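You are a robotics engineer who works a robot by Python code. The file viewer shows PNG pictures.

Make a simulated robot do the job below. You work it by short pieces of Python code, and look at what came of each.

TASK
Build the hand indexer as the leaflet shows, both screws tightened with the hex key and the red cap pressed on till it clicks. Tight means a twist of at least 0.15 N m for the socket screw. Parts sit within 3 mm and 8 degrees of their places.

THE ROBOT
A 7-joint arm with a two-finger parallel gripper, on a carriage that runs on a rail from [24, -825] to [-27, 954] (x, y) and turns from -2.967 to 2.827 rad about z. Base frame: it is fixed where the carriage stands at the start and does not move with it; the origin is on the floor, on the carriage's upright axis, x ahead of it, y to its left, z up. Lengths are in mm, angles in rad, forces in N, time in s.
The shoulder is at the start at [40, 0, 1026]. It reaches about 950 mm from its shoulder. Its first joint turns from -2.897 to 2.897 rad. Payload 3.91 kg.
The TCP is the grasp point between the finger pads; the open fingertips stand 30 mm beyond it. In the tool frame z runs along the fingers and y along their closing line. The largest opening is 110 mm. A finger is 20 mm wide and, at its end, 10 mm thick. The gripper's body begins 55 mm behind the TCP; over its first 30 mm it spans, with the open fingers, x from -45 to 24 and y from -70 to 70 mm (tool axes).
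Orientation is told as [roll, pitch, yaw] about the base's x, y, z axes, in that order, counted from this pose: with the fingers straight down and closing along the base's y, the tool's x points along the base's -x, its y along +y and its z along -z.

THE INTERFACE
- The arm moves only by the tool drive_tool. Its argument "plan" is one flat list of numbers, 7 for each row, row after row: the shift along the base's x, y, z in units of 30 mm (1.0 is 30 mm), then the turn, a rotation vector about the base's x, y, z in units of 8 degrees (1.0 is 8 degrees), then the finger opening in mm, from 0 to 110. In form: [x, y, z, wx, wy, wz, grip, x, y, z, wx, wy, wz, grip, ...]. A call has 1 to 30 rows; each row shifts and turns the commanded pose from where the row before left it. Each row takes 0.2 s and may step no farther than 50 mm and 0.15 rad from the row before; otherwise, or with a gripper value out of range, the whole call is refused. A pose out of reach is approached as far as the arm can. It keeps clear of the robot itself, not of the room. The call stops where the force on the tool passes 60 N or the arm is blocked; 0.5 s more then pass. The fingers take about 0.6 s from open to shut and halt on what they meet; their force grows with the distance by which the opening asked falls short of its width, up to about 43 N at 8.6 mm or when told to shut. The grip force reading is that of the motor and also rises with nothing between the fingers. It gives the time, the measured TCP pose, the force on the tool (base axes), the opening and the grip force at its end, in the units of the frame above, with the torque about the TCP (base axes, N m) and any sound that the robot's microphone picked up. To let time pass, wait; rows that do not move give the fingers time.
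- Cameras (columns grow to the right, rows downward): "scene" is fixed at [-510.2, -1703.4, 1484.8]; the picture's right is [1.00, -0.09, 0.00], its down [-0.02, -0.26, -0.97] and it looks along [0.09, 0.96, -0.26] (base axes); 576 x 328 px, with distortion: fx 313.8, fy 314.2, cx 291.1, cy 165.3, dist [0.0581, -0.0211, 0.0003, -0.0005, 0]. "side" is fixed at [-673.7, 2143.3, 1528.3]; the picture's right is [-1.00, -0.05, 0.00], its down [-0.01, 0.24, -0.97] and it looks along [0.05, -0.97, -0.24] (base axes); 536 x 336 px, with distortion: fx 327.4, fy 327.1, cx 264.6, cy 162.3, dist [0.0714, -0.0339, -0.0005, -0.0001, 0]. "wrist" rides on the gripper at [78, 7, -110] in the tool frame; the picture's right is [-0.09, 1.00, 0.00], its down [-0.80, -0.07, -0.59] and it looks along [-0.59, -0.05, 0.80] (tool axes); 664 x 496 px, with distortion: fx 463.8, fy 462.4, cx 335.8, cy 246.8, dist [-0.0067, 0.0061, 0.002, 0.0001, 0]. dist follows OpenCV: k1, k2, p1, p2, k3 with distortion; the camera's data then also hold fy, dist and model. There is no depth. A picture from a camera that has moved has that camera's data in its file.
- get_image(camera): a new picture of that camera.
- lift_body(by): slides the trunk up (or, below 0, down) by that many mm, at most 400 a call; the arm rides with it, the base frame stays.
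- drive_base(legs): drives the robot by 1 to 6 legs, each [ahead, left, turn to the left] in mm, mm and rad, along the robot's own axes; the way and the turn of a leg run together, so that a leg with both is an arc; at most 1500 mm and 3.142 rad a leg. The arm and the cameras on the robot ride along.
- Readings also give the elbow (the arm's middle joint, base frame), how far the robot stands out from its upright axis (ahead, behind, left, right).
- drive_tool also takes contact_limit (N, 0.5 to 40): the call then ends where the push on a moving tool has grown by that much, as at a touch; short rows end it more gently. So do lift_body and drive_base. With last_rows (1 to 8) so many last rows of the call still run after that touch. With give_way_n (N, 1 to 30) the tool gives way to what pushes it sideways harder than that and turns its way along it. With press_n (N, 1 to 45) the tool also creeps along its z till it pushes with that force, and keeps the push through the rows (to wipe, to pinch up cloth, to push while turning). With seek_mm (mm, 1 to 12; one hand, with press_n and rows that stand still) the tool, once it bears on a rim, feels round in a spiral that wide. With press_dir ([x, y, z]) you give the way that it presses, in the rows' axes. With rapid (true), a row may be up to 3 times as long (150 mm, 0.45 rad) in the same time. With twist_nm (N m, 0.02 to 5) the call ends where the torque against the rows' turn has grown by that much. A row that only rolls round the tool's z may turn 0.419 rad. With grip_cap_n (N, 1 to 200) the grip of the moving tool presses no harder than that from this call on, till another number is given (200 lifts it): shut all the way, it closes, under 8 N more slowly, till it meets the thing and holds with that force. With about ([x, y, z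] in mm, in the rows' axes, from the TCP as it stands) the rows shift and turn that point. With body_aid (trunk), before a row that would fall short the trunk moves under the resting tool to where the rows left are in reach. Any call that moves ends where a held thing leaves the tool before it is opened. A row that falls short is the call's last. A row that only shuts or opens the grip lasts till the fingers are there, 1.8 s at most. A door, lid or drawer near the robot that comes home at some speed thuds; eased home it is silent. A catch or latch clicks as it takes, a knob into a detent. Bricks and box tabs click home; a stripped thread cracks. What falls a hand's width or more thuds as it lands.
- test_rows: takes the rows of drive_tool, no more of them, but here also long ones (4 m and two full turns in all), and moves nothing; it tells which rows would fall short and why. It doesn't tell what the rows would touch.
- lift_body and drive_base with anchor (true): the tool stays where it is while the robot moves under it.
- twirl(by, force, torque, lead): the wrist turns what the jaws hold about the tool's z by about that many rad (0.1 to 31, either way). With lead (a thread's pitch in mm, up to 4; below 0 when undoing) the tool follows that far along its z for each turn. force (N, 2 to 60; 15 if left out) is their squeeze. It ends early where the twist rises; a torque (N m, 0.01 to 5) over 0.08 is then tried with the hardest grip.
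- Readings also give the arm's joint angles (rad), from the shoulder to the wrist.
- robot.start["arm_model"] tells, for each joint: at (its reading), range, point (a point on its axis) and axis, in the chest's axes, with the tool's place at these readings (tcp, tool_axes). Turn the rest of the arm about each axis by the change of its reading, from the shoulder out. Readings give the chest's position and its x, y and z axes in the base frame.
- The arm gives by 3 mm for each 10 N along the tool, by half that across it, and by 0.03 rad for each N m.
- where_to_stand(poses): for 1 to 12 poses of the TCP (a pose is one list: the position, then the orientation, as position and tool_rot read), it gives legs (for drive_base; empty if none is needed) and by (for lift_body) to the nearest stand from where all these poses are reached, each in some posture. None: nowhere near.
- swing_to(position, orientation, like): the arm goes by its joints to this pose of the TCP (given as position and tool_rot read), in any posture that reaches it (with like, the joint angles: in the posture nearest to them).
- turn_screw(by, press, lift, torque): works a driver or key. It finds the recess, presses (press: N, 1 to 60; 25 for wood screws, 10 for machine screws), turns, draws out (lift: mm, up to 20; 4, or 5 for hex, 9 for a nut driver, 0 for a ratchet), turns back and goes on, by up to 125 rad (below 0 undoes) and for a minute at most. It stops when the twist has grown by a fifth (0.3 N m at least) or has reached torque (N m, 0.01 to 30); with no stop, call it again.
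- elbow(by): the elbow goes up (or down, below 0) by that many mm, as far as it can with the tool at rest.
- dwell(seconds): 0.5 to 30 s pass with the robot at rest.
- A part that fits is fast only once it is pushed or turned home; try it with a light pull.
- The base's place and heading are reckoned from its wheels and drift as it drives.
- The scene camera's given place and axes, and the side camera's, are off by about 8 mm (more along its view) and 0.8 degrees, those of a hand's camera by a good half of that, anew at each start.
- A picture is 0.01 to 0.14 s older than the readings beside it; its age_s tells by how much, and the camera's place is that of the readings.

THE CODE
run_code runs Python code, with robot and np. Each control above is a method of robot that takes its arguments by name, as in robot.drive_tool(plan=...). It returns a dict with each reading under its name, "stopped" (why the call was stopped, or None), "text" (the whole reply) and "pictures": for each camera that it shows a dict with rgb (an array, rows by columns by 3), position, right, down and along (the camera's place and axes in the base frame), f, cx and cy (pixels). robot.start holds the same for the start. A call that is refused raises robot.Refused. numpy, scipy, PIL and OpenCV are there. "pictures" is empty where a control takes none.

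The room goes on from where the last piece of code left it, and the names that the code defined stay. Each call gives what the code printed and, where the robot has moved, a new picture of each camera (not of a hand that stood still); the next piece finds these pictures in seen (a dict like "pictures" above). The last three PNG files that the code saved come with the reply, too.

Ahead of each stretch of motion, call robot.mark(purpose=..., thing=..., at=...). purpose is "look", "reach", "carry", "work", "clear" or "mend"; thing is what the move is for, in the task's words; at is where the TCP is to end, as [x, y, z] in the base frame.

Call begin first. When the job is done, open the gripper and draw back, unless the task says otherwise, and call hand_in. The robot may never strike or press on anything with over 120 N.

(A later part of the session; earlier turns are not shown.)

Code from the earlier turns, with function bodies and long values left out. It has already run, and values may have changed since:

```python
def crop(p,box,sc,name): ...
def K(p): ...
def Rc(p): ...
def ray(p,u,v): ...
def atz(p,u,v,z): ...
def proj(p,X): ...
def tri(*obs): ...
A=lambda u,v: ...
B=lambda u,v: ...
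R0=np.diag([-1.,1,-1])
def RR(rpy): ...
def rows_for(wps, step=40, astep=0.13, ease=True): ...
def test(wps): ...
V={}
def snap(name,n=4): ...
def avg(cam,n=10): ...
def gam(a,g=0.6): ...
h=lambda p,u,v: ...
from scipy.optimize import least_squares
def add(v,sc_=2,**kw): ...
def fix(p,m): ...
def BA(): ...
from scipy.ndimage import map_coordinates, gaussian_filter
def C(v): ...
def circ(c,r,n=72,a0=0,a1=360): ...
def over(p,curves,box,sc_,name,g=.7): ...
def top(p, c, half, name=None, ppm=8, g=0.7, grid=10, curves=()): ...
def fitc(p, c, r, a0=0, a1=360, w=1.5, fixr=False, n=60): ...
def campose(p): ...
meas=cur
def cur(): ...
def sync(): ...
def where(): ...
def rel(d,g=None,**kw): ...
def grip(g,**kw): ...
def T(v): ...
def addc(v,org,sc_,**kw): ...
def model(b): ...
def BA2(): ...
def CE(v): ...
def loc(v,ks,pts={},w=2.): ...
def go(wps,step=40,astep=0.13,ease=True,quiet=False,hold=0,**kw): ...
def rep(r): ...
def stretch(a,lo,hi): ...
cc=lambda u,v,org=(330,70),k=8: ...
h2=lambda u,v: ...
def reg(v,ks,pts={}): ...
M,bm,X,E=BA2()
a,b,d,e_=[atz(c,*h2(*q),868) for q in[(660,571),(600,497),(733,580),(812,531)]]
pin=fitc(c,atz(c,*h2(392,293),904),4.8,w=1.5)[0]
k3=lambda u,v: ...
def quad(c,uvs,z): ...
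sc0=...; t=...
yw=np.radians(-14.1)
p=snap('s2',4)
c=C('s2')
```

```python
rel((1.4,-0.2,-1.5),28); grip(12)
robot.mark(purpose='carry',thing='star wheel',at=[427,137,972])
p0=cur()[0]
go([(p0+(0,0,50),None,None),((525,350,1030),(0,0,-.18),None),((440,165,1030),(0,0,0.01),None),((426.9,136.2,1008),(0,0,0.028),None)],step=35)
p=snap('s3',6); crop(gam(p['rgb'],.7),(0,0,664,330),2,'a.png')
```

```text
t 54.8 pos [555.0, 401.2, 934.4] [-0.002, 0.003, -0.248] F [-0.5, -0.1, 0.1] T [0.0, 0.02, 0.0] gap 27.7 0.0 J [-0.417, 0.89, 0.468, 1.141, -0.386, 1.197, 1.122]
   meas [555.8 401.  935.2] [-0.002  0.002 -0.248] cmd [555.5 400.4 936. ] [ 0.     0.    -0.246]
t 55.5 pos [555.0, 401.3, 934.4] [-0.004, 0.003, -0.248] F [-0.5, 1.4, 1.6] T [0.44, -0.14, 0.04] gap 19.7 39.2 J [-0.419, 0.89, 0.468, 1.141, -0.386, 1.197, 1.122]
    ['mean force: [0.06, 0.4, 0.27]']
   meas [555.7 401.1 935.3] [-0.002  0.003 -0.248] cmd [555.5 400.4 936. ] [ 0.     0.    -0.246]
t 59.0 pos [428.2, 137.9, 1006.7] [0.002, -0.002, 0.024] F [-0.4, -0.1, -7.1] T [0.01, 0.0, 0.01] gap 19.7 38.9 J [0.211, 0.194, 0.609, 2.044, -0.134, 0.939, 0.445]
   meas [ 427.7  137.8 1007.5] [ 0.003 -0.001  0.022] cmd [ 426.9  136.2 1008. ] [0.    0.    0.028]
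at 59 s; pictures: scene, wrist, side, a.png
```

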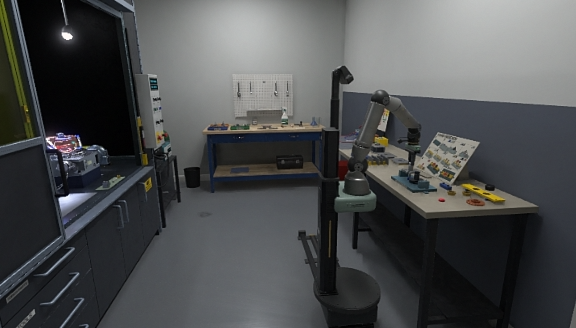

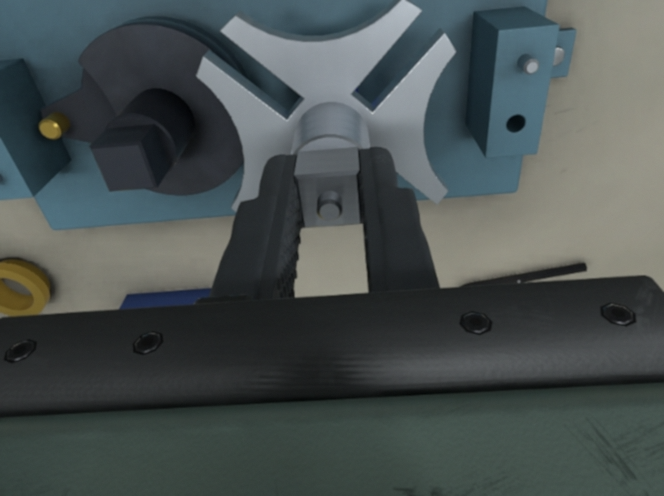

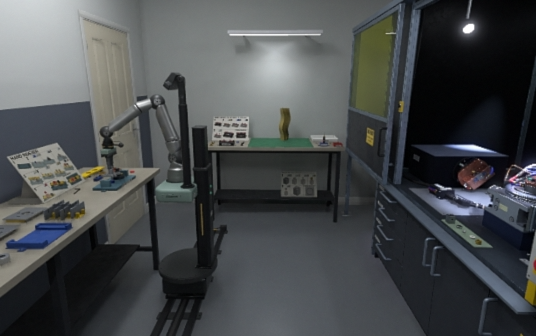

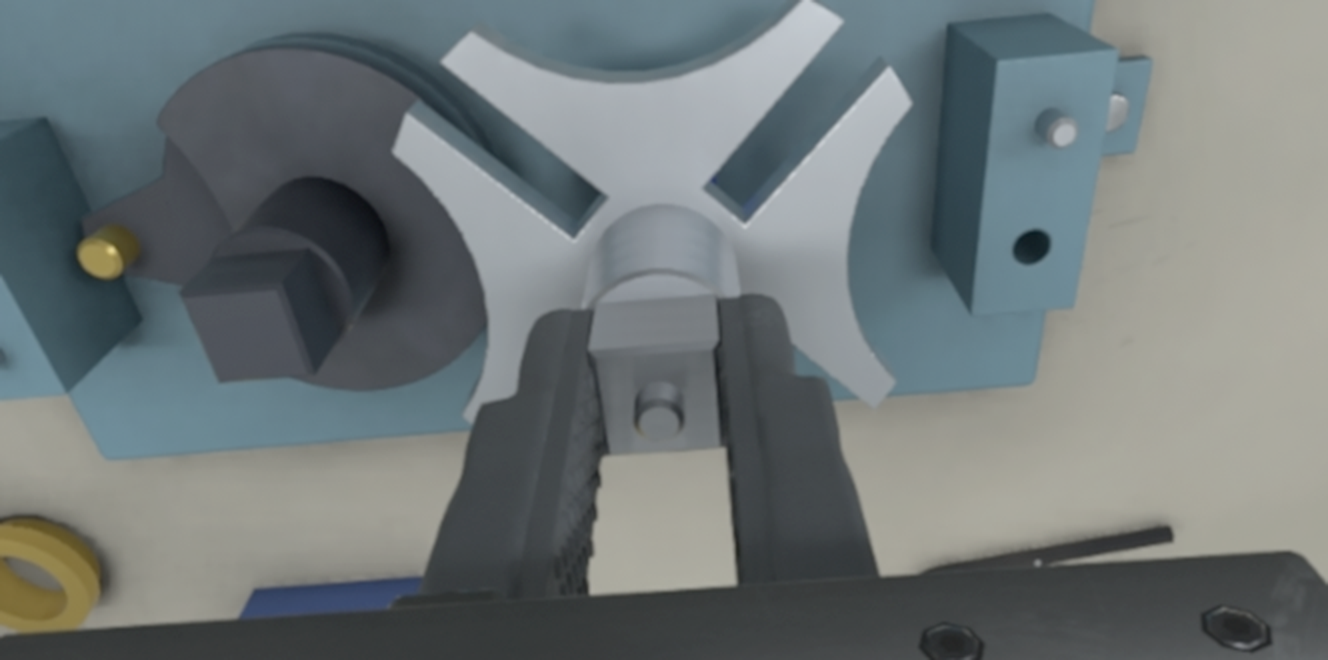

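```python
c=loc('s3',['holeL','dowL'],dict(bc1=h2(107,460),bc2=h2(1033,383),Ltni=h2(997,60),Ltno=h2(1118,50),Ltfi=h2(972,316),Ltfo=h2(1074,308),Rtfi=h2(68,394),Lbni=h2(947,23)))
def edges(p,P,N,w):
    t=np.linspace(-w,w,41); G=P[:,None]+N[:,None]*t[None,:,None]; uv=proj(p,G.reshape(-1,3)); img=p['rgb'].astype(float)
    S=np.stack([map_coordinates(img[...,k],[uv[:,1],uv[:,0]],order=3,mode='nearest').reshape(len(P),-1) for k in range(3)],-1)
    g=np.linalg.norm(np.gradient(gaussian_filter(S,(0,1.5,0)),axis=1),axis=2); j=g.argmax(1)
    return uv.reshape(len(P),-1,2)[np.arange(len(P)),j],g.max(1)
# star corners: slot k at 45+90k, inner end ri, outer ro, half width hw
SO={(2,'i',1):(577,240),(2,'i',-1):(609,196),(2,'o',1):(410,113),(2,'o',-1):(441,62),(1,'i',1):(704,188),(1,'i',-1):(746,227),(1,'o',1):(844,20),(1,'o',-1):(889,66),
(2,'t',1):(392,151),(2,'t',-1):(471,33),(1,'t',1):(807,-3),(1,'t',-1):(912,102),(0,'t',1):(896,383),(0,'o',1):(876,407),(3,'t',-1):(463,415)}
def smodel(x):
    P=[]
    for (k,t,sg) in SO:
        r_,w={'i':(x[4],x[6]),'o':(x[5],x[6]),'t':(x[5],x[7])}[t]; a=x[3]+np.radians(45+90*k)
        P.append([x[0]+r_*np.cos(a)-sg*w*np.sin(a),x[1]+r_*np.sin(a)+sg*w*np.cos(a),x[2]])
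    return np.array(P)
uv=np.array([h2(*q) for q in SO.values()])
for z in(939.5,940.5,941.5):
    o=least_squares(lambda x:np.r_[(proj(c,smodel(x))-uv).ravel(),100*(x[2]-z)],[427,137,z,.028,18.6,56.5,5.6,13]);print(o.x,np.degrees(o.x[3]),o.fun.std(), fitc(c,[*o.x[:2],z+36],15,125,235,w=1.5,fixr=True))
print(X['shL'],campose(V['s3'])[0]+R0@E['s3'][:3])
```

```text
holeL (np.float64(4.09), 0.03)   dowL (np.float64(2.08), 0.03)
 s3 shift [ 0.117  0.405 -0.476] [-2.347 -1.426 -0.783] res [-0.6  0.1  0.8  0.1  0.1  0.9 -0.  -0.1 -0.3 -0.6 -0.2 -0.9  0.1  0.
  0.3  0.2  0.3 -0.  -0.3  0.1]
[429.586 138.252 939.5     0.024  18.477  56.081   5.76   13.437] 1.3602320248210964 1.2709516340984808 (array([429.127, 137.913, 975.5  ]), 15, 0.1)
[429.158 138.292 940.5     0.024  18.374  55.769   5.728  13.362] 1.360232032033264 1.2709516340877887 (array([428.699, 137.923, 976.5  ]), 15, 0.11)
[428.731 138.332 941.5     0.024  18.272  55.457   5.696  13.288] 1.3602320423351844 1.270951634126731 (array([428.27 , 137.933, 977.5  ]), 15, 0.12)
[426.674 137.205 919.769] [ 427.86   138.211 1007.029]
at 59 s; pictures: none, as the robot has not moved
```

```python
print('drv',fitc(c,[428.9,57.4,904],42.3,-10,40,w=1.5,fixr=True),fitc(c,[428.9,57.4,904],42.3,150,220,w=1.,fixr=True),fitc(c,[428.9,57.4,904],15,70,200,w=1.5),X['shR'])
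def smodel(x):
    P=[]
    for (k,t,sg) in SO:
        r_,w={'i':(x[4],x[6]),'o':(x[5],x[6]),'t':(x[8],x[7])}[t]; a=np.radians(45+90*k)
        P.append([r_*np.cos(a)-sg*w*np.sin(a),r_*np.sin(a)+sg*w*np.cos(a),0])
    return RR((x[9],x[10],x[3])).apply(P)+x[:3]
for z in(939.5,940.5):
    o=least_squares(lambda x:np.r_[(proj(c,smodel(x))-uv).ravel(),100*(x[2]-z)],[427,137,z,.028,18.6,56.5,5.6,13,55,0,0]);print(o.x,np.degrees(o.x[3]),o.fun.std())
    quad(c,[h2(*q) for q in[(591,351),(720,343),(727,448),(603,455)]],z+50)
over(c,[circ([428.9,138,976],15),circ([428.9,138,940],15),circ([428.9,57.4,904],42.3),circ([428.9,138,997],4,20)],(130,0,430,260),4,'a.png')
```

```text
drv (array([429.92 ,  55.986, 904.   ]), 42.3, 0.06) (array([429.797,  56.169, 904.   ]), 42.3, 0.06) (array([430.178,  55.944, 904.   ]), np.float64(15.28), 0.04) [428.925  57.424 919.769]
[429.658 138.22  939.5     0.024  18.513  56.842   5.752  13.497  55.433
   0.002  -0.006] 1.3768288592816469 0.49906355128964797
989.5 [429.998 137.919 989.5  ] [19.781 20.216 19.798 20.989] [179.0, 90.1, 1.2, -90.0]
[429.229 138.26  940.5     0.024  18.41   56.526   5.72   13.422  55.125
   0.002  -0.006] 1.3768288575519037 0.4990635512889616
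990.5 [429.402 137.976 990.5  ] [19.629 20.06  19.646 20.827] [179.0, 90.1, 1.2, -90.0]
at 59 s; pictures: a.png
```

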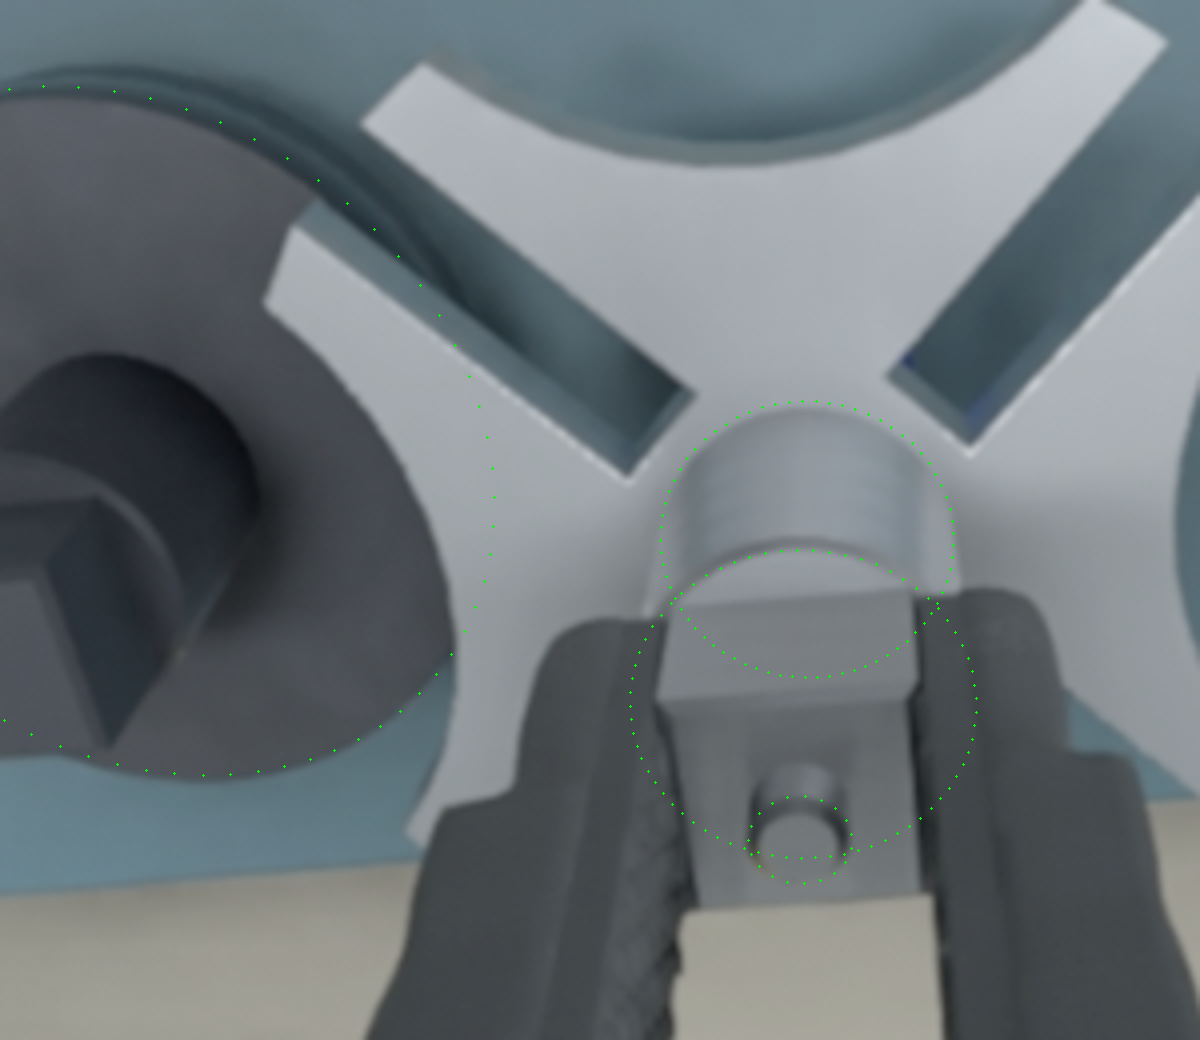

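```python
p0=cur()[0]
go([(p0+(-2.3,-0.9,-7),(0,0,0.031),None),(p0+(-2.4,-1.2,-41),None,None)],step=8,ease=False,contact_limit=11)
p=snap('s4'); 
```

```text
t 61.3 pos [425.5, 137.4, 971.6] [0.007, -0.004, 0.031] F [2.2, 0.6, -5.3] T [0.08, -0.11, 0.01] gap 19.7 39.3 J [0.188, 0.243, 0.59, 2.1, -0.176, 0.84, 0.476]
    ["stopped in row 6: the force on the tool changed by as much as was asked; the commanded pose now lies on the row's line, as far along as the tool got"]
   meas [425.5 135.8 972.2] [ 0.007 -0.004  0.03 ] cmd [424.5 135.  971.8] [0.    0.    0.031]
at 61 s; pictures: scene, wrist, side
```

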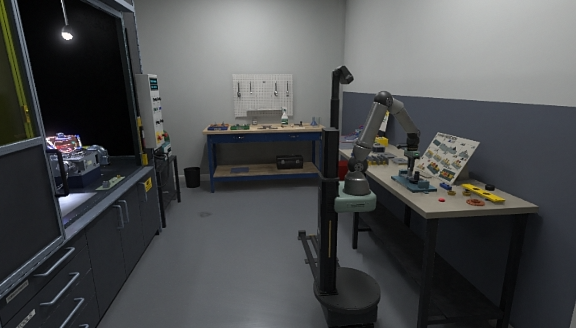

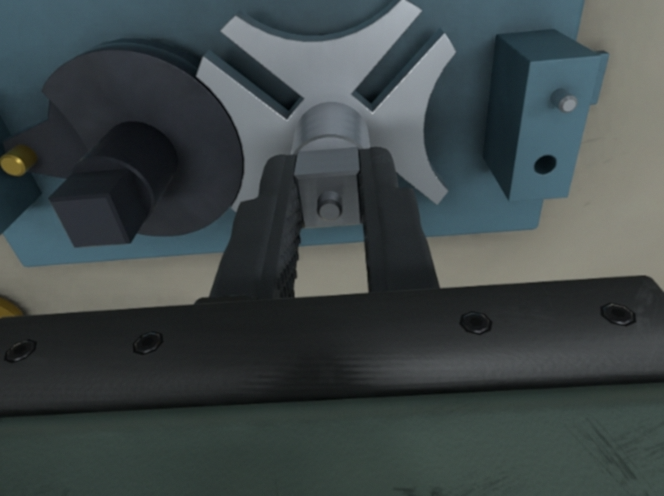

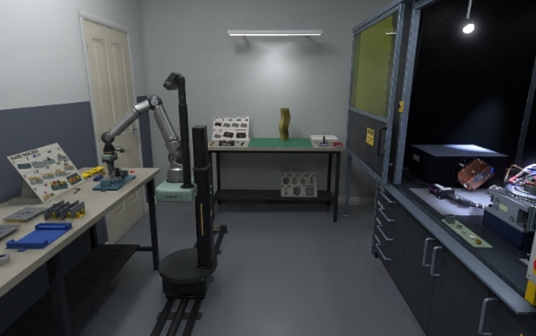

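```python
c=CE('v1')
hA=fitc(c,atz(c,*h2(413,511),882),20,w=3);hB=fitc(c,atz(c,*h2(539,500),882),20,w=3);print(hA,hB); yc=(hA[0]+hB[0])/2
for uv_ in[(454,281),(455,399)]: print('bush',fitc(c,atz(c,*h2(*uv_),872),23,-90,90,w=3))
print('knob',[atz(CE('v2'),93,141,z) for z in(880,890)])
test([((425,135,1005),None,80),((yc[0],yc[1],980),None,80),((yc[0],yc[1],903),None,80)])
robot.mark(purpose='clear',thing='star wheel',at=[425,136,1005])
grip(48)
p=snap('s5',4)
robot.mark(purpose='reach',thing='yellow bridge',at=[yc[0],yc[1],902])
go([((425,135.5,1005),None,None),((460,105,1020),None,80),((570,0,1010),None,80)])
p=snap('y0',6); crop(gam(p['rgb'],.7),(0,0,664,330),2,'a.png')
go([((yc[0]-10,yc[1]+5,1000),None,80)])
p=snap('y1',6); crop(gam(p['rgb'],.7),(0,0,664,330),2,'b.png')
```

```text
(array([ 714.654, -164.34 ,  882.   ]), np.float64(18.69), 0.12) (array([712.341, -84.565, 882.   ]), np.float64(18.69), 0.08)
bush (array([ 560.57 , -100.417,  872.   ]), np.float64(23.21), 0.11)
bush (array([ 637.193, -119.966,  872.   ]), np.float64(22.97), 0.12)
knob [array([818.411, -39.778, 880.   ]), array([805.596, -31.607, 890.   ])]
every row is in reach
t 62.1 pos [424.1, 134.8, 971.9] [0.002, -0.002, 0.03] F [-0.1, -0.4, -0.7] T [0.0, 0.03, -0.02] gap 47.7 0.2 J [0.187, 0.243, 0.588, 2.1, -0.178, 0.845, 0.476]
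    ['mean force: [0.32, 0.46, -1.14]']
   meas [424.3 134.4 972.8] [ 0.001 -0.002  0.029] cmd [424.5 135.  971.8] [0.    0.    0.031]
t 64.1 pos [570.9, 0.7, 1010.9] [0.004, -0.002, 0.03] F [0.6, 0.4, 0.9] T [0.03, 0.01, 0.0] gap 79.9 0.1 J [0.337, 0.475, 0.457, 1.625, -0.225, 1.098, 0.15]
   meas [ 570.6    1.5 1011. ] [0.003 0.    0.031] cmd [ 570.   -0. 1010.] [0.    0.    0.031]
t 66.0 pos [703.5, -117.2, 1001.3] [0.002, -0.002, 0.03] F [0.4, 0.0, 0.1] T [-0.04, 0.01, -0.02] gap 79.9 0.1 J [0.353, 0.894, 0.405, 0.915, -0.314, 1.386, -0.059]
   meas [ 703.4 -117.8 1002.2] [ 0.004 -0.001  0.029] cmd [ 703.5 -119.5 1000. ] [0.    0.    0.031]
at 66 s; pictures: scene, wrist, side, a.png, b.png
```

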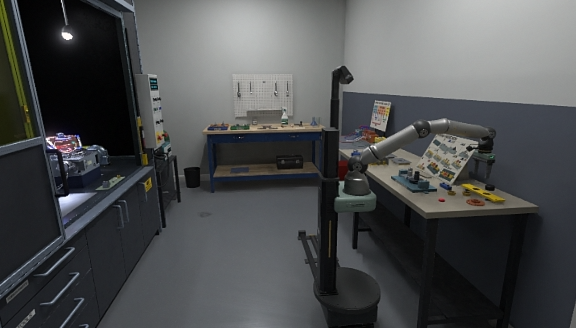

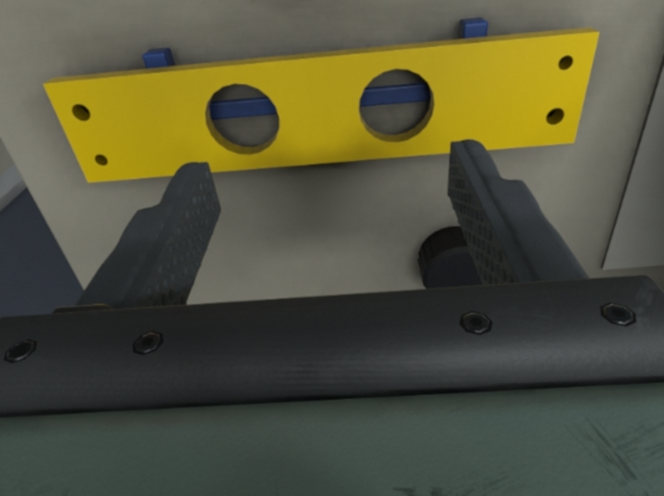

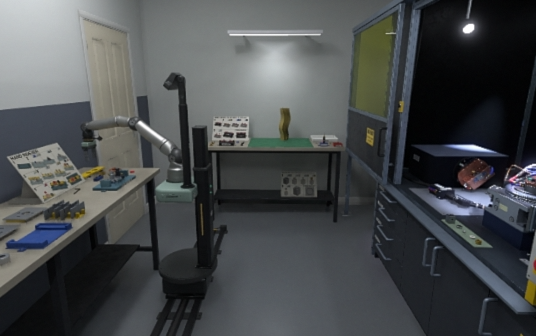

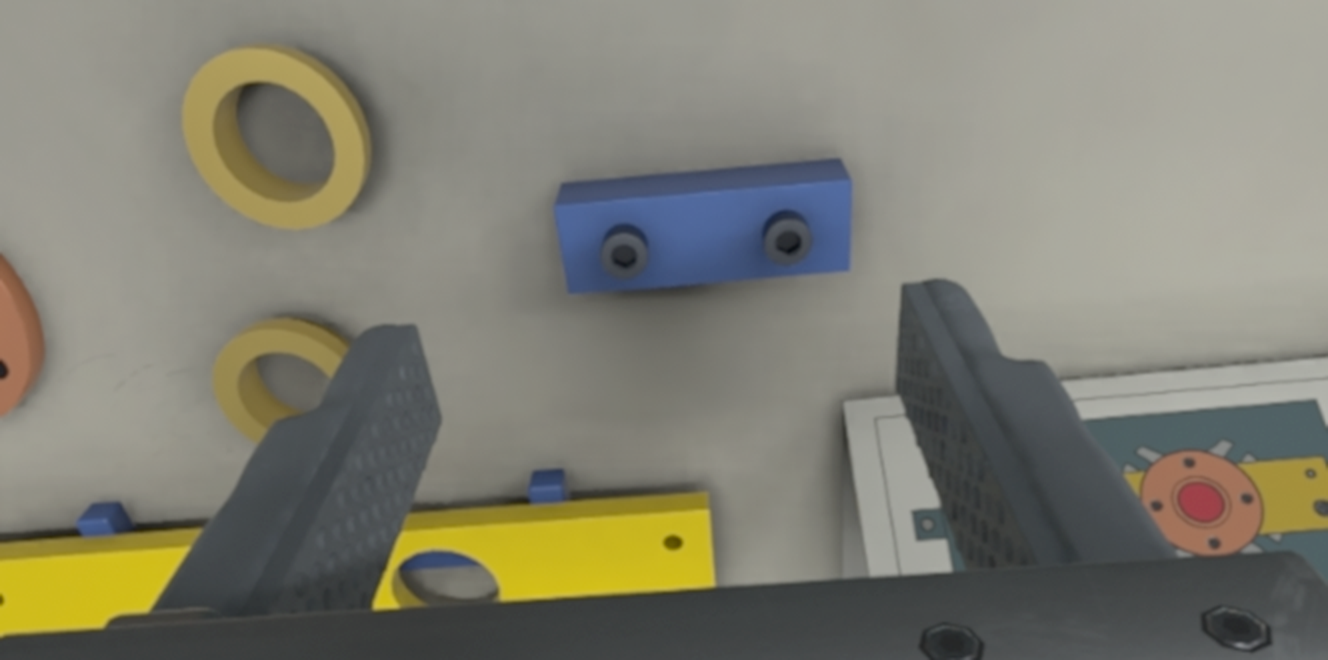

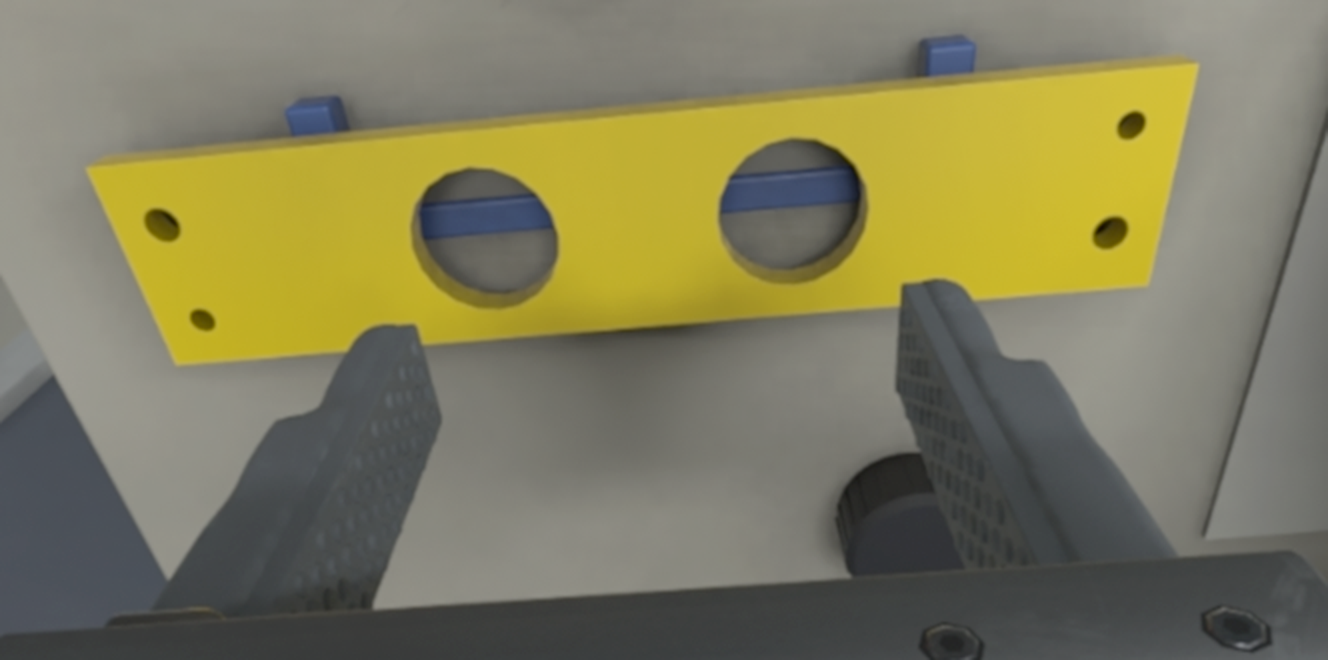

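```python
c=C('y1')
for z in(880,882):
    H={k:fitc(c,atz(c,*h2(*uv_),z),r_,w=1.5) for k,(uv_,r_) in dict(sR=((162,224),4),dR=((203,320),3.3),dL=((1131,124),3.3),sL=((1110,232),4),R=((486,240),18.5),L=((793,213),18.5)).items()}
    print(H); ctr=(H['dL'][0]+H['dR'][0]+H['sL'][0]+H['sR'][0])/4; ax=(H['dL'][0]-H['dR'][0]); print(ctr,np.linalg.norm(ax),np.arctan2(-ax[0],ax[1]),np.linalg.norm(H['sL'][0]-H['sR'][0]))
    quad(c,[h2(*q) for q in[(88,168),(1198,63),(1149,285),(176,366)]],z)
ax=X['dowL']-X['dowR'];print(np.linalg.norm(ax),np.arctan2(-ax[0],ax[1]),np.linalg.norm(X['holeL']-X['holeR']))
ax=H['L'][0]-H['R'][0];print(np.arctan2(-ax[0],ax[1]))
test([((713,-125,950),(0,0,1.6),80),((713,-125,900),None,80),((713,-125,1020),None,80),((428,97,1020),None,80),((428,97,950),None,80)])
crop(gam(V['s5']['rgb'],.7),(0,0,664,330),2,'a.png')
```

```text
{'sR': (array([ 706.277, -248.227,  880.   ]), np.float64(4.39), 0.04), 'dR': (array([ 733.351, -247.499,  880.   ]), np.float64(3.28), 0.04), 'dL': (array([696.463,  -3.055, 880.   ]), np.float64(3.28), 0.04), 'sL': (array([723.649,  -2.28 , 880.   ]), np.float64(4.38), 0.04), 'R': (array([ 716.04 , -165.515,  880.   ]), np.float64(19.18), 0.05), 'L': (array([713.815, -85.088, 880.   ]), np.float64(19.18), 0.05)}
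[ 714.935 -125.265  880.   ] 247.21157289193957 0.1497746551069545 246.56007452039304
880 [ 714.997 -125.089  880.   ] [ 56.317 270.494  56.12  271.801] [-179.2, 91.6, 2.1, -88.3]
{'sR': (array([ 705.609, -247.06 ,  882.   ]), np.float64(4.36), 0.04), 'dR': (array([ 732.454, -246.334,  882.   ]), np.float64(3.25), 0.04), 'dL': (array([695.881,  -3.978, 882.   ]), np.float64(3.25), 0.04), 'sL': (array([722.832,  -3.206, 882.   ]), np.float64(4.34), 0.04), 'R': (array([ 715.292, -165.053,  882.   ]), np.float64(19.01), 0.05), 'L': (array([713.085, -85.314, 882.   ]), np.float64(19.02), 0.05)}
[ 714.194 -125.145  882.   ] 245.1002171327947 0.1497763555156943 244.46160647044206
882 [ 714.256 -124.971  882.   ] [ 55.837 268.188  55.641 269.484] [-179.2, 91.6, 2.1, -88.3]
245.40038050985018 0.14965042232127357 245.05675034869358
0.0276717801093937
every row is in reach
at 66 s; pictures: scene, wrist, side, a.png
```

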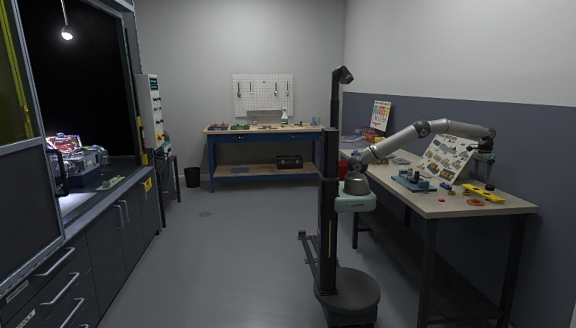

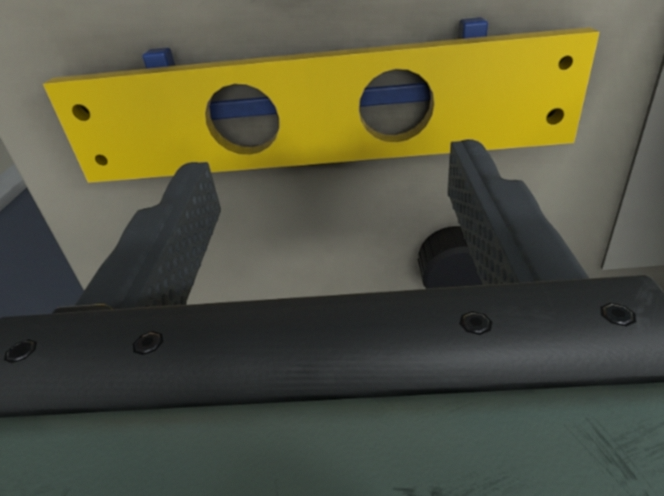

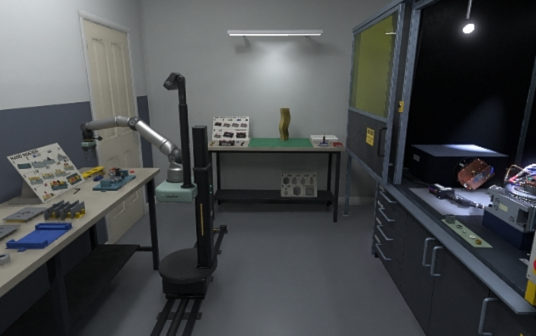

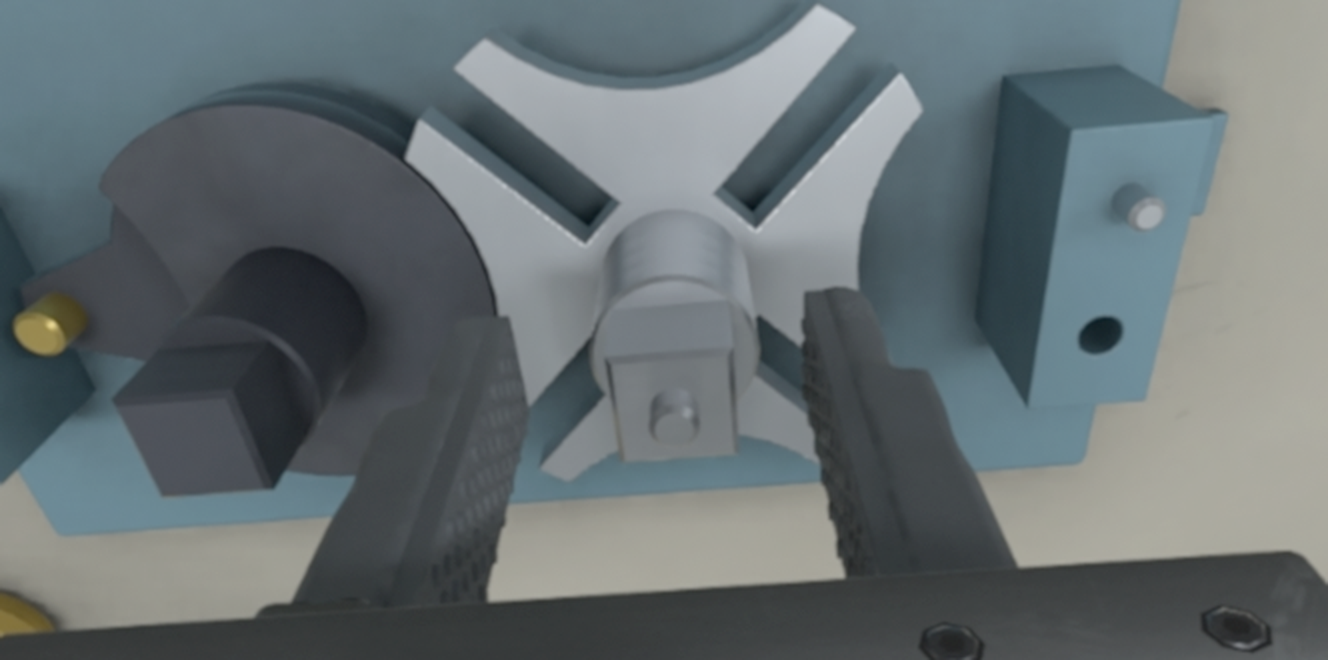

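```python
robot.mark(purpose='reach',thing='yellow bridge',at=[714.3,-125.2,897])
Y9=np.pi/2+0.028
go([((714.3,-126.2,935),(0,0,Y9),80),((714.3,-126.2,903),None,80)],step=20,astep=.145)
p=snap('y2',4); c=C('y2')
for z in(881,882,883): print(fitc(c,[715.3,-165,z],19,w=3),fitc(c,[713,-85.3,z],19,200,340,w=3))
```

```text
t 69.3 pos [714.3, -124.7, 904.6] [0.003, -0.002, 1.596] F [0.0, 0.4, -0.4] T [-0.02, 0.04, -0.03] gap 79.9 0.0 J [0.463, 1.065, 0.651, 0.963, -0.588, 1.274, -1.508]
   meas [ 712.5 -124.9  904. ] [ 0.001 -0.     1.595] cmd [ 714.3 -126.2  903. ] [0.    0.    1.599]
(array([ 713.466, -164.326,  881.   ]), np.float64(19.17), 0.07) (array([711.266, -84.467, 881.   ]), np.float64(19.05), 0.06)
(array([ 713.401, -164.584,  882.   ]), np.float64(19.02), 0.06) (array([711.218, -85.337, 882.   ]), np.float64(18.89), 0.06)
(array([ 713.343, -164.851,  883.   ]), np.float64(18.88), 0.06) (array([711.177, -86.186, 883.   ]), np.float64(18.75), 0.06)
at 69 s; pictures: scene, wrist, side
```

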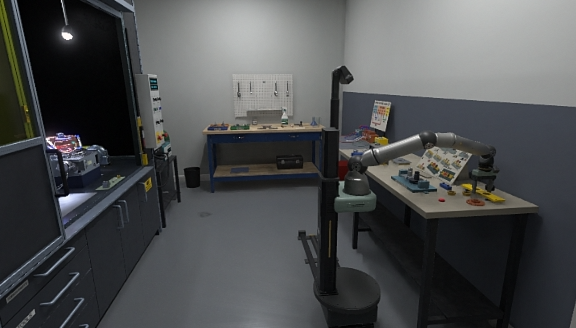

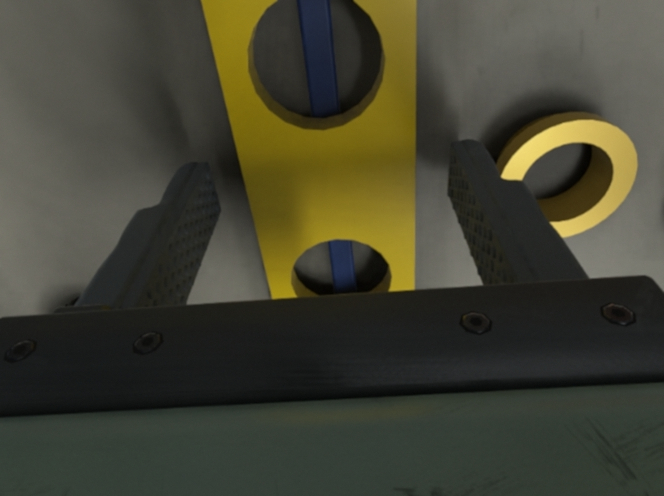

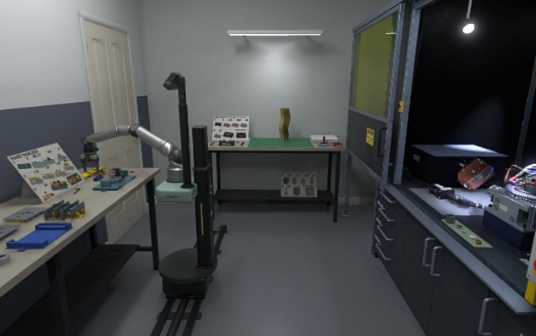

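```python
rel((0,0.2,-5.5),66); grip(44)
p=snap('y3',3)
robot.mark(purpose='carry',thing='yellow bridge',at=[427.8,97.3,948])
p0=cur()[0]
go([(p0+(0,0,45),None,None),((680,-118,1000),None,None),((580,-65,1018),None,None),((440,85,1018),None,None),((427.8,96.3,1000),None,None)],step=30)
p=snap('y4',6); crop(gam(p['rgb'],.7),(0,0,664,330),2,'a.png')
```

```text
t 70.1 pos [714.2, -126.6, 898.5] [0.001, 0.001, 1.595] F [0.2, 0.1, -0.7] T [0.0, 0.03, 0.0] gap 65.7 0.1 J [0.463, 1.07, 0.648, 0.969, -0.59, 1.265, -1.508]
   meas [ 714.4 -126.8  899.1] [ 0.003 -0.001  1.594] cmd [ 714.3 -126.   897.5] [0.    0.    1.599]
t 70.7 pos [714.1, -126.5, 898.6] [0.004, -0.001, 1.596] F [0.1, -1.0, -0.7] T [-0.03, -0.01, 0.0] gap 55.5 42.6 J [0.463, 1.068, 0.648, 0.969, -0.59, 1.264, -1.508]
    ['mean force: [-0.42, 0.26, 0.03]']
   meas [ 714.4 -126.7  899.2] [ 0.003 -0.001  1.594] cmd [ 714.3 -126.   897.5] [0.    0.    1.599]
t 74.9 pos [427.6, 95.8, 1001.4] [0.002, -0.001, 1.593] F [1.3, 0.8, -2.4] T [0.0, 0.0, 0.0] gap 55.5 42.8 J [0.597, 0.227, 0.932, 2.087, -0.227, 0.932, -1.133]
   meas [ 426.8   94.6 1001.1] [0.004 0.001 1.594] cmd [ 427.8   96.3 1000. ] [0.    0.    1.599]
at 75 s; pictures: scene, wrist, side, a.png
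```

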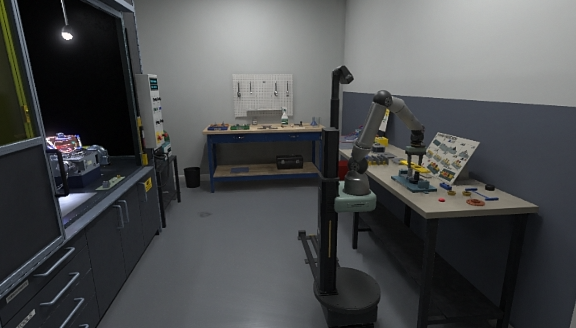

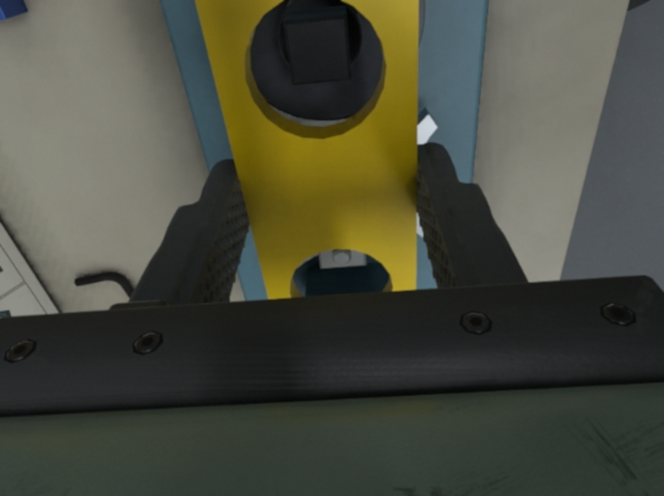

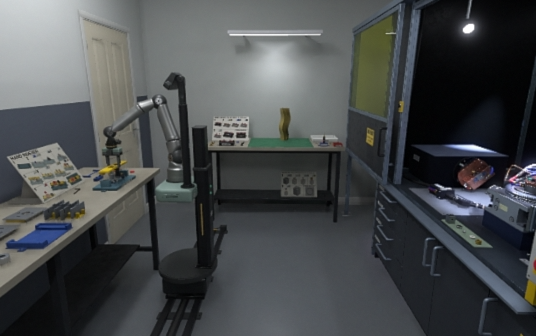

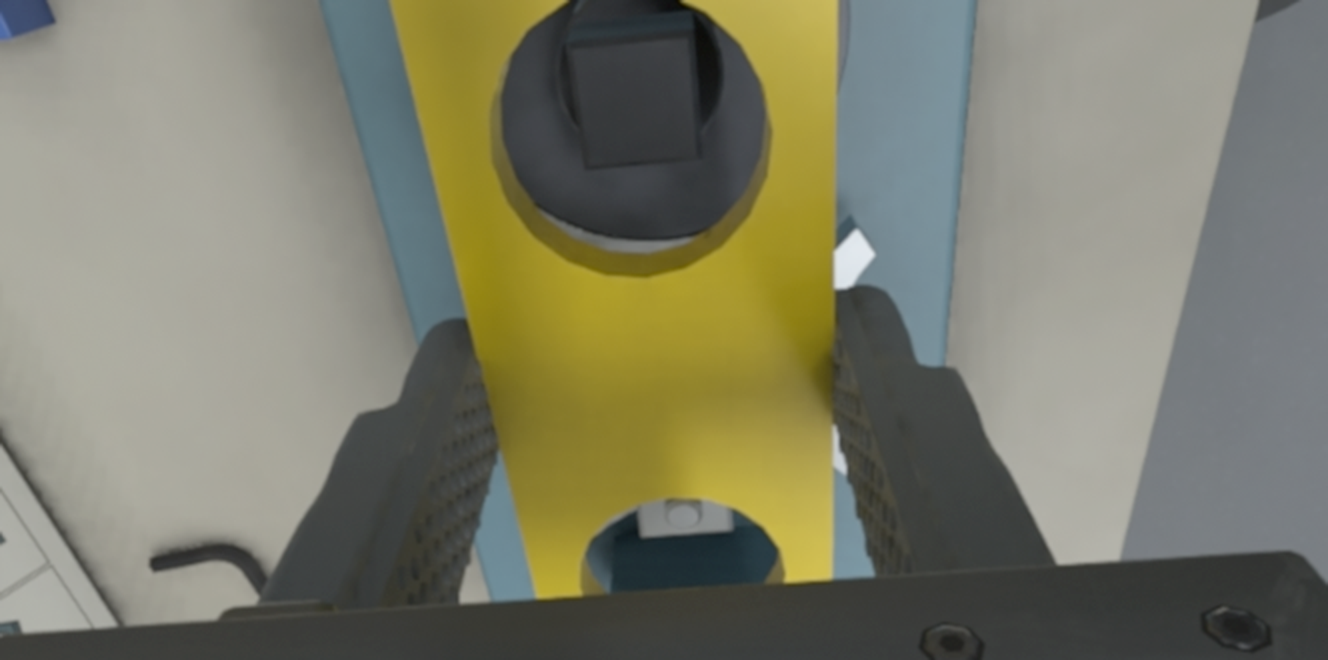

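```python
def fitline(c,P0,P1,w=3,n=30):
    P0=np.array(P0,float);P1=np.array(P1,float)
    for it in range(3):
        d=(P1-P0)/np.linalg.norm(P1-P0); N=np.array([d[1],-d[0],0]); t=np.linspace(0,1,n); P=P0+t[:,None]*(P1-P0)
        uv,g=edges(c,P,np.tile(N,(n,1)),w); Q=np.array([atz(c,*q,P0[2]) for q in uv]); e=(Q-P)@N
        o=least_squares(lambda x:x[0]*(1-t)+x[1]*t-e,[np.median(e)]*2,loss='cauchy',f_scale=.15); P0=P0+N*o.x[0];P1=P1+N*o.x[1]; w=max(1,w/2)
    return P0,P1
def bridge(v,zt):
    c=C(v); out=[]
    for nm,hw,z,y0,y1 in[('base',72.8,879.8,62,135),('bridge',28,zt,40,84)]:
        L=[]
        for sg in(1,-1):
            f=lambda y:[427.8+sg*hw-.028*(y-97.3),y,z]
            a,b=fitline(c,f(y0),f(y1)); sl=(b[0]-a[0])/(b[1]-a[1]); L.append((a[0]+sl*(97.3-a[1]),-sl))
        L=np.array(L); print(nm,'x at 97.3',L[:,0].mean().round(2),'width',(L[0,0]-L[1,0]).round(2),'yaw',L[:,1].mean().round(4),L[:,1].round(4).tolist())
    a=fitc(c,[428.5,56,zt],19,-20,200,w=3);b=fitc(c,[426.3,136,zt],19,190,350,w=3,fixr=True);print(a,b,(a[0][0]-b[0][0])/80)
    return c
for zt in(983.5,984.5): c=bridge('y4',zt)
for z in(954,955,956): quad(c,[h2(*q) for q in[(567,45),(695,35),(699,158),(585,168)]],z); print(atz(c,*h2(641,537),z),atz(c,*h2(732,532),z))
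for z in(961,963): print(fitc(c,[426.7,137.2,z],4,0,180,w=2))
```

```text
base x at 97.3 425.85 width 148.06 yaw 0.028 [0.0276, 0.0284]
bridge x at 97.3 426.66 width 55.89 yaw 0.0262 [0.0272, 0.0251]
(array([427.737,  55.702, 983.5  ]), np.float64(19.16), 0.06) (array([425.568, 135.388, 983.5  ]), 19, 0.07) 0.02710761400974775
base x at 97.3 425.85 width 148.06 yaw 0.028 [0.0276, 0.0284]
bridge x at 97.3 426.58 width 55.51 yaw 0.0263 [0.0267, 0.0259]
(array([427.672,  55.43 , 984.5  ]), np.float64(19.01), 0.06) (array([425.521, 134.698, 984.5  ]), 19, 0.12) 0.026896294895315975
954 [427.891  57.312 954.   ] [19.359 20.234 19.073 19.428] [-88.6, -179.8, 89.0, 1.1]
[435.071 148.442 954.   ] [414.922 148.396 954.   ]
955 [427.841  57.076 955.   ] [19.238 20.108 18.953 19.306] [-88.6, -179.8, 89.0, 1.1]
[434.975 147.635 955.   ] [414.952 147.589 955.   ]
956 [427.79  56.84 956.  ] [19.117 19.981 18.834 19.184] [-88.6, -179.8, 89.0, 1.1]
[434.88  146.829 956.   ] [414.983 146.783 956.   ]
(array([426.063, 134.433, 961.   ]), np.float64(8.86), 0.27)
(array([425.164, 124.985, 963.   ]), np.float64(16.19), 0.22)
at 75 s; pictures: none, as the robot has not moved
```

```python
p0=cur()[0]
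go([(p0+(-0.4,1.8,-8),(-.002,0,Y9+.002),None),(p0+(-0.4,1.7,-39),None,None)],step=8,ease=False,contact_limit=8)
p=snap('y5',6); crop(gam(p['rgb'],.6),(130,0,530,310),3,'a.png')
zt=meas()[0][2]-17; c=bridge('y5',zt)
```

```text
t 77.0 pos [426.0, 97.8, 960.6] [0.001, 0.0, 1.597] F [-0.4, 0.3, -3.3] T [0.0, 0.0, 0.01] gap 55.5 43.0 J [0.55, 0.318, 0.913, 2.135, -0.34, 0.838, -1.025]
   meas [425.4  97.9 962. ] [ 0.002 -0.     1.594] cmd [427.4  98.  961. ] [-0.002 -0.     1.601]
base x at 97.3 425.33 width 148.48 yaw 0.0271 [0.0256, 0.0285]
bridge x at 97.3 425.44 width 55.69 yaw 0.0266 [0.0277, 0.0254]
(array([426.434,  58.779, 944.959]), np.float64(19.04), 0.06) (array([424.203, 138.226, 944.959]), 19, 0.07) 0.027890039672049484
at 77 s; pictures: scene, wrist, side, a.png
```

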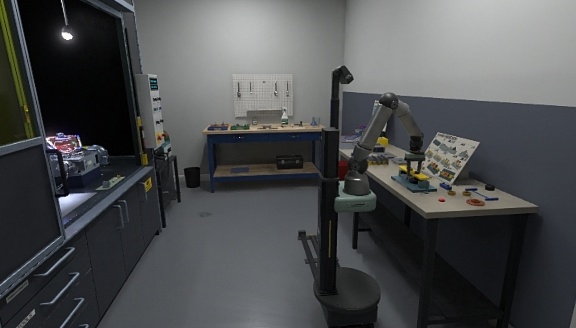

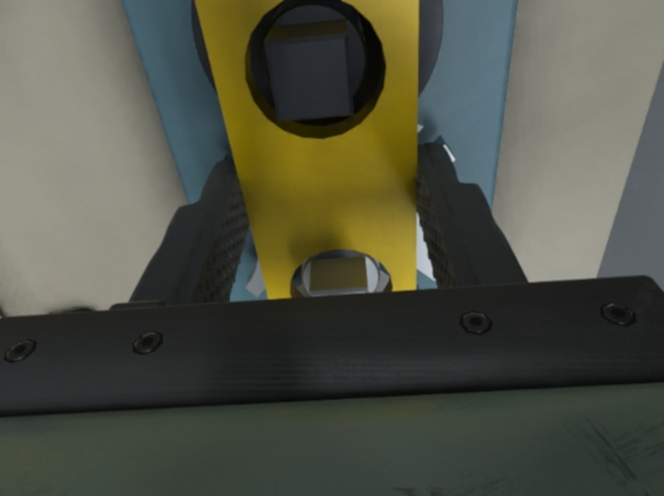

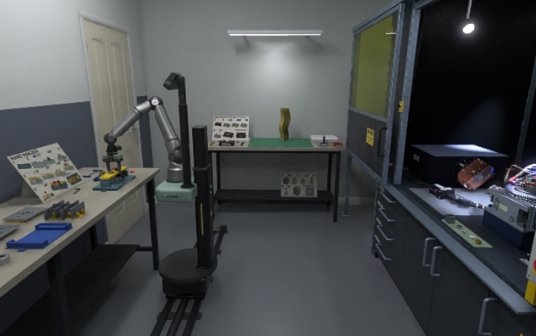

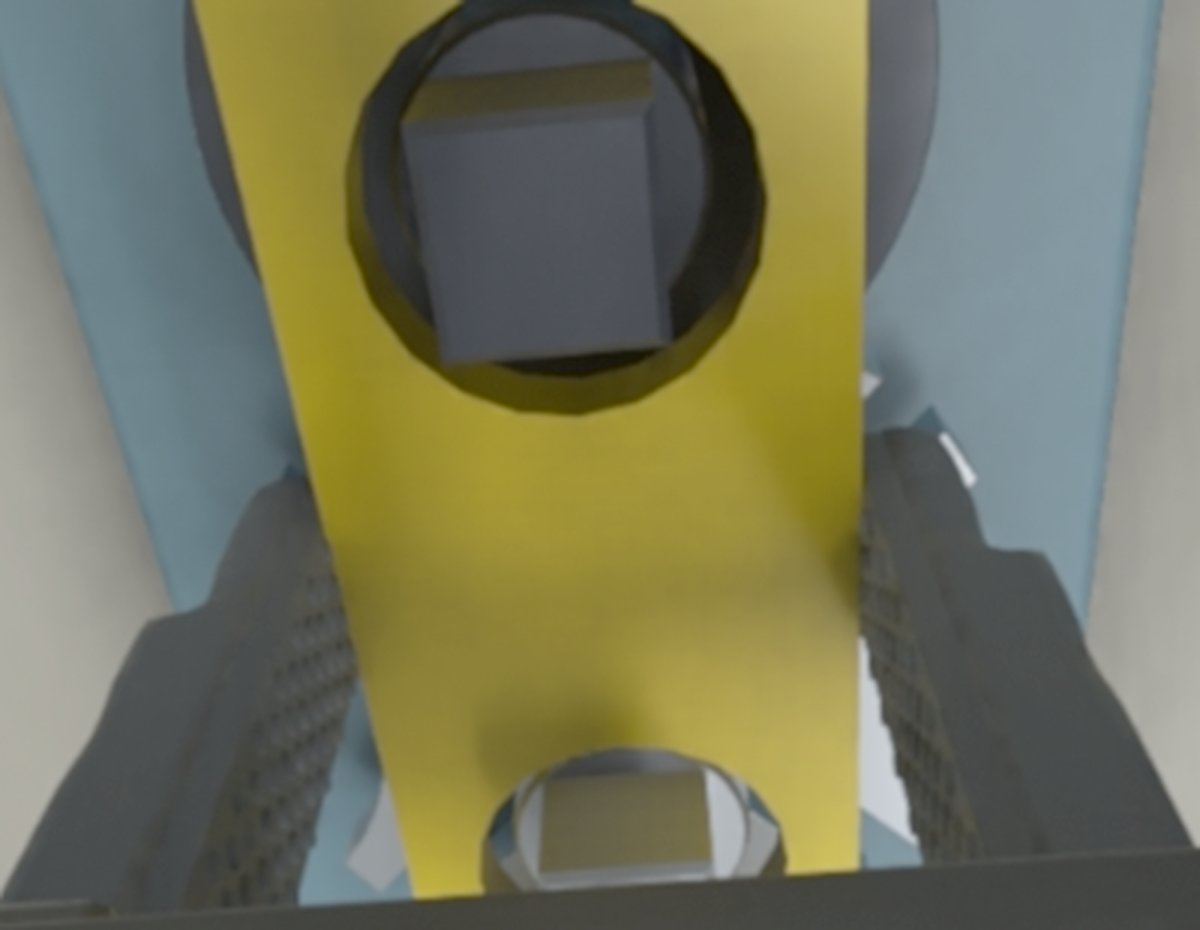

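```python
for z in(953,954,955): quad(c,[k3(*q) for q in[(408,137),(643,118),(658,346),(443,366)]],z); print(atz(c,*k3(538,876),z-1),atz(c,*k3(712,867),z-1))
for z in(939,940,941): print(fitc(c,[427,58,z],14.2,180,330,w=1.),fitc(c,[424.5,138,z],14.2,190,350,w=1.))
for z in(904,906): print(fitc(c,[427,58,z],42.3,150,200,w=2,fixr=True),fitc(c,[427,58,z],42.3,-15,20,w=2,fixr=True))
```

```text
953 [427.658  58.878 953.   ] [19.697 19.372 19.301 19.53 ] [-89.7, -179.5, 90.8, 1.7]
[435.135 132.17  952.   ] [414.632 132.107 952.   ]
954 [427.58  58.58 954.  ] [19.535 19.212 19.142 19.369] [-89.7, -179.5, 90.8, 1.7]
[434.997 131.276 953.   ] [414.662 131.213 953.   ]
955 [427.502  58.282 955.   ] [19.373 19.053 18.983 19.209] [-89.7, -179.5, 90.8, 1.7]
[434.859 130.381 954.   ] [414.691 130.32  954.   ]
(array([426.987,  57.29 , 939.   ]), np.float64(14.31), 0.04) (array([424.294, 137.799, 939.   ]), np.float64(14.39), 0.1)
(array([426.932,  57.042, 940.   ]), np.float64(14.21), 0.01) (array([424.246, 136.942, 940.   ]), np.float64(14.28), 0.1)
(array([426.866,  56.786, 941.   ]), np.float64(14.11), 0.02) (array([424.202, 136.087, 941.   ]), np.float64(14.18), 0.09)
(array([426.754,  57.662, 904.   ]), 42.3, 0.04) (array([427.326,  57.579, 904.   ]), 42.3, 0.04)
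(array([427.155,  57.176, 906.   ]), 42.3, 0.04) (array([426.717,  57.168, 906.   ]), 42.3, 0.04)
at 77 s; pictures: none, as the robot has not moved
```

```python
p0=cur()[0]
go([(p0+(0.1,-1.5,-2.5),None,None),(p0+(0.1,-1.6,-20),None,None)],step=4,ease=False,contact_limit=10)
p=snap('y6',6); crop(gam(p['rgb'],.6),(130,0,530,310),3,'a.png')
zt=meas()[0][2]-17.3; c=bridge('y6',zt)
print(fitc(c,[427,57,940],14.2,180,330,w=1.5),fitc(c,[424.5,137,940],14.2,190,350,w=1.5))
```

```text
t 78.8 pos [427.6, 97.0, 948.7] [0.001, 0.002, 1.594] F [0.0, -0.9, -3.4] T [0.02, 0.03, 0.02] gap 55.5 42.9 J [0.531, 0.34, 0.89, 2.15, -0.367, 0.81, -1.004]
    ["stopped in row 6: the force on the tool changed by as much as was asked; the commanded pose now lies on the row's line, as far along as the tool got"]
   meas [426.   95.7 948.3] [0.001 0.001 1.594] cmd [427.5  96.4 948.4] [-0.002 -0.     1.601]
base x at 97.3 426.08 width 147.05 yaw 0.0276 [0.0277, 0.0276]
bridge x at 97.3 425.99 width 55.85 yaw 0.025 [0.0262, 0.0237]
(array([427.01 ,  56.851, 930.956]), np.float64(19.09), 0.12) (array([424.866, 136.185, 930.956]), 19, 0.06) 0.026795522168146846
(array([427.603,  55.591, 940.   ]), np.float64(14.78), 0.05) (array([423.713, 139.758, 940.   ]), np.float64(15.93), 0.33)
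at 79 s; pictures: scene, wrist, side, a.png
```

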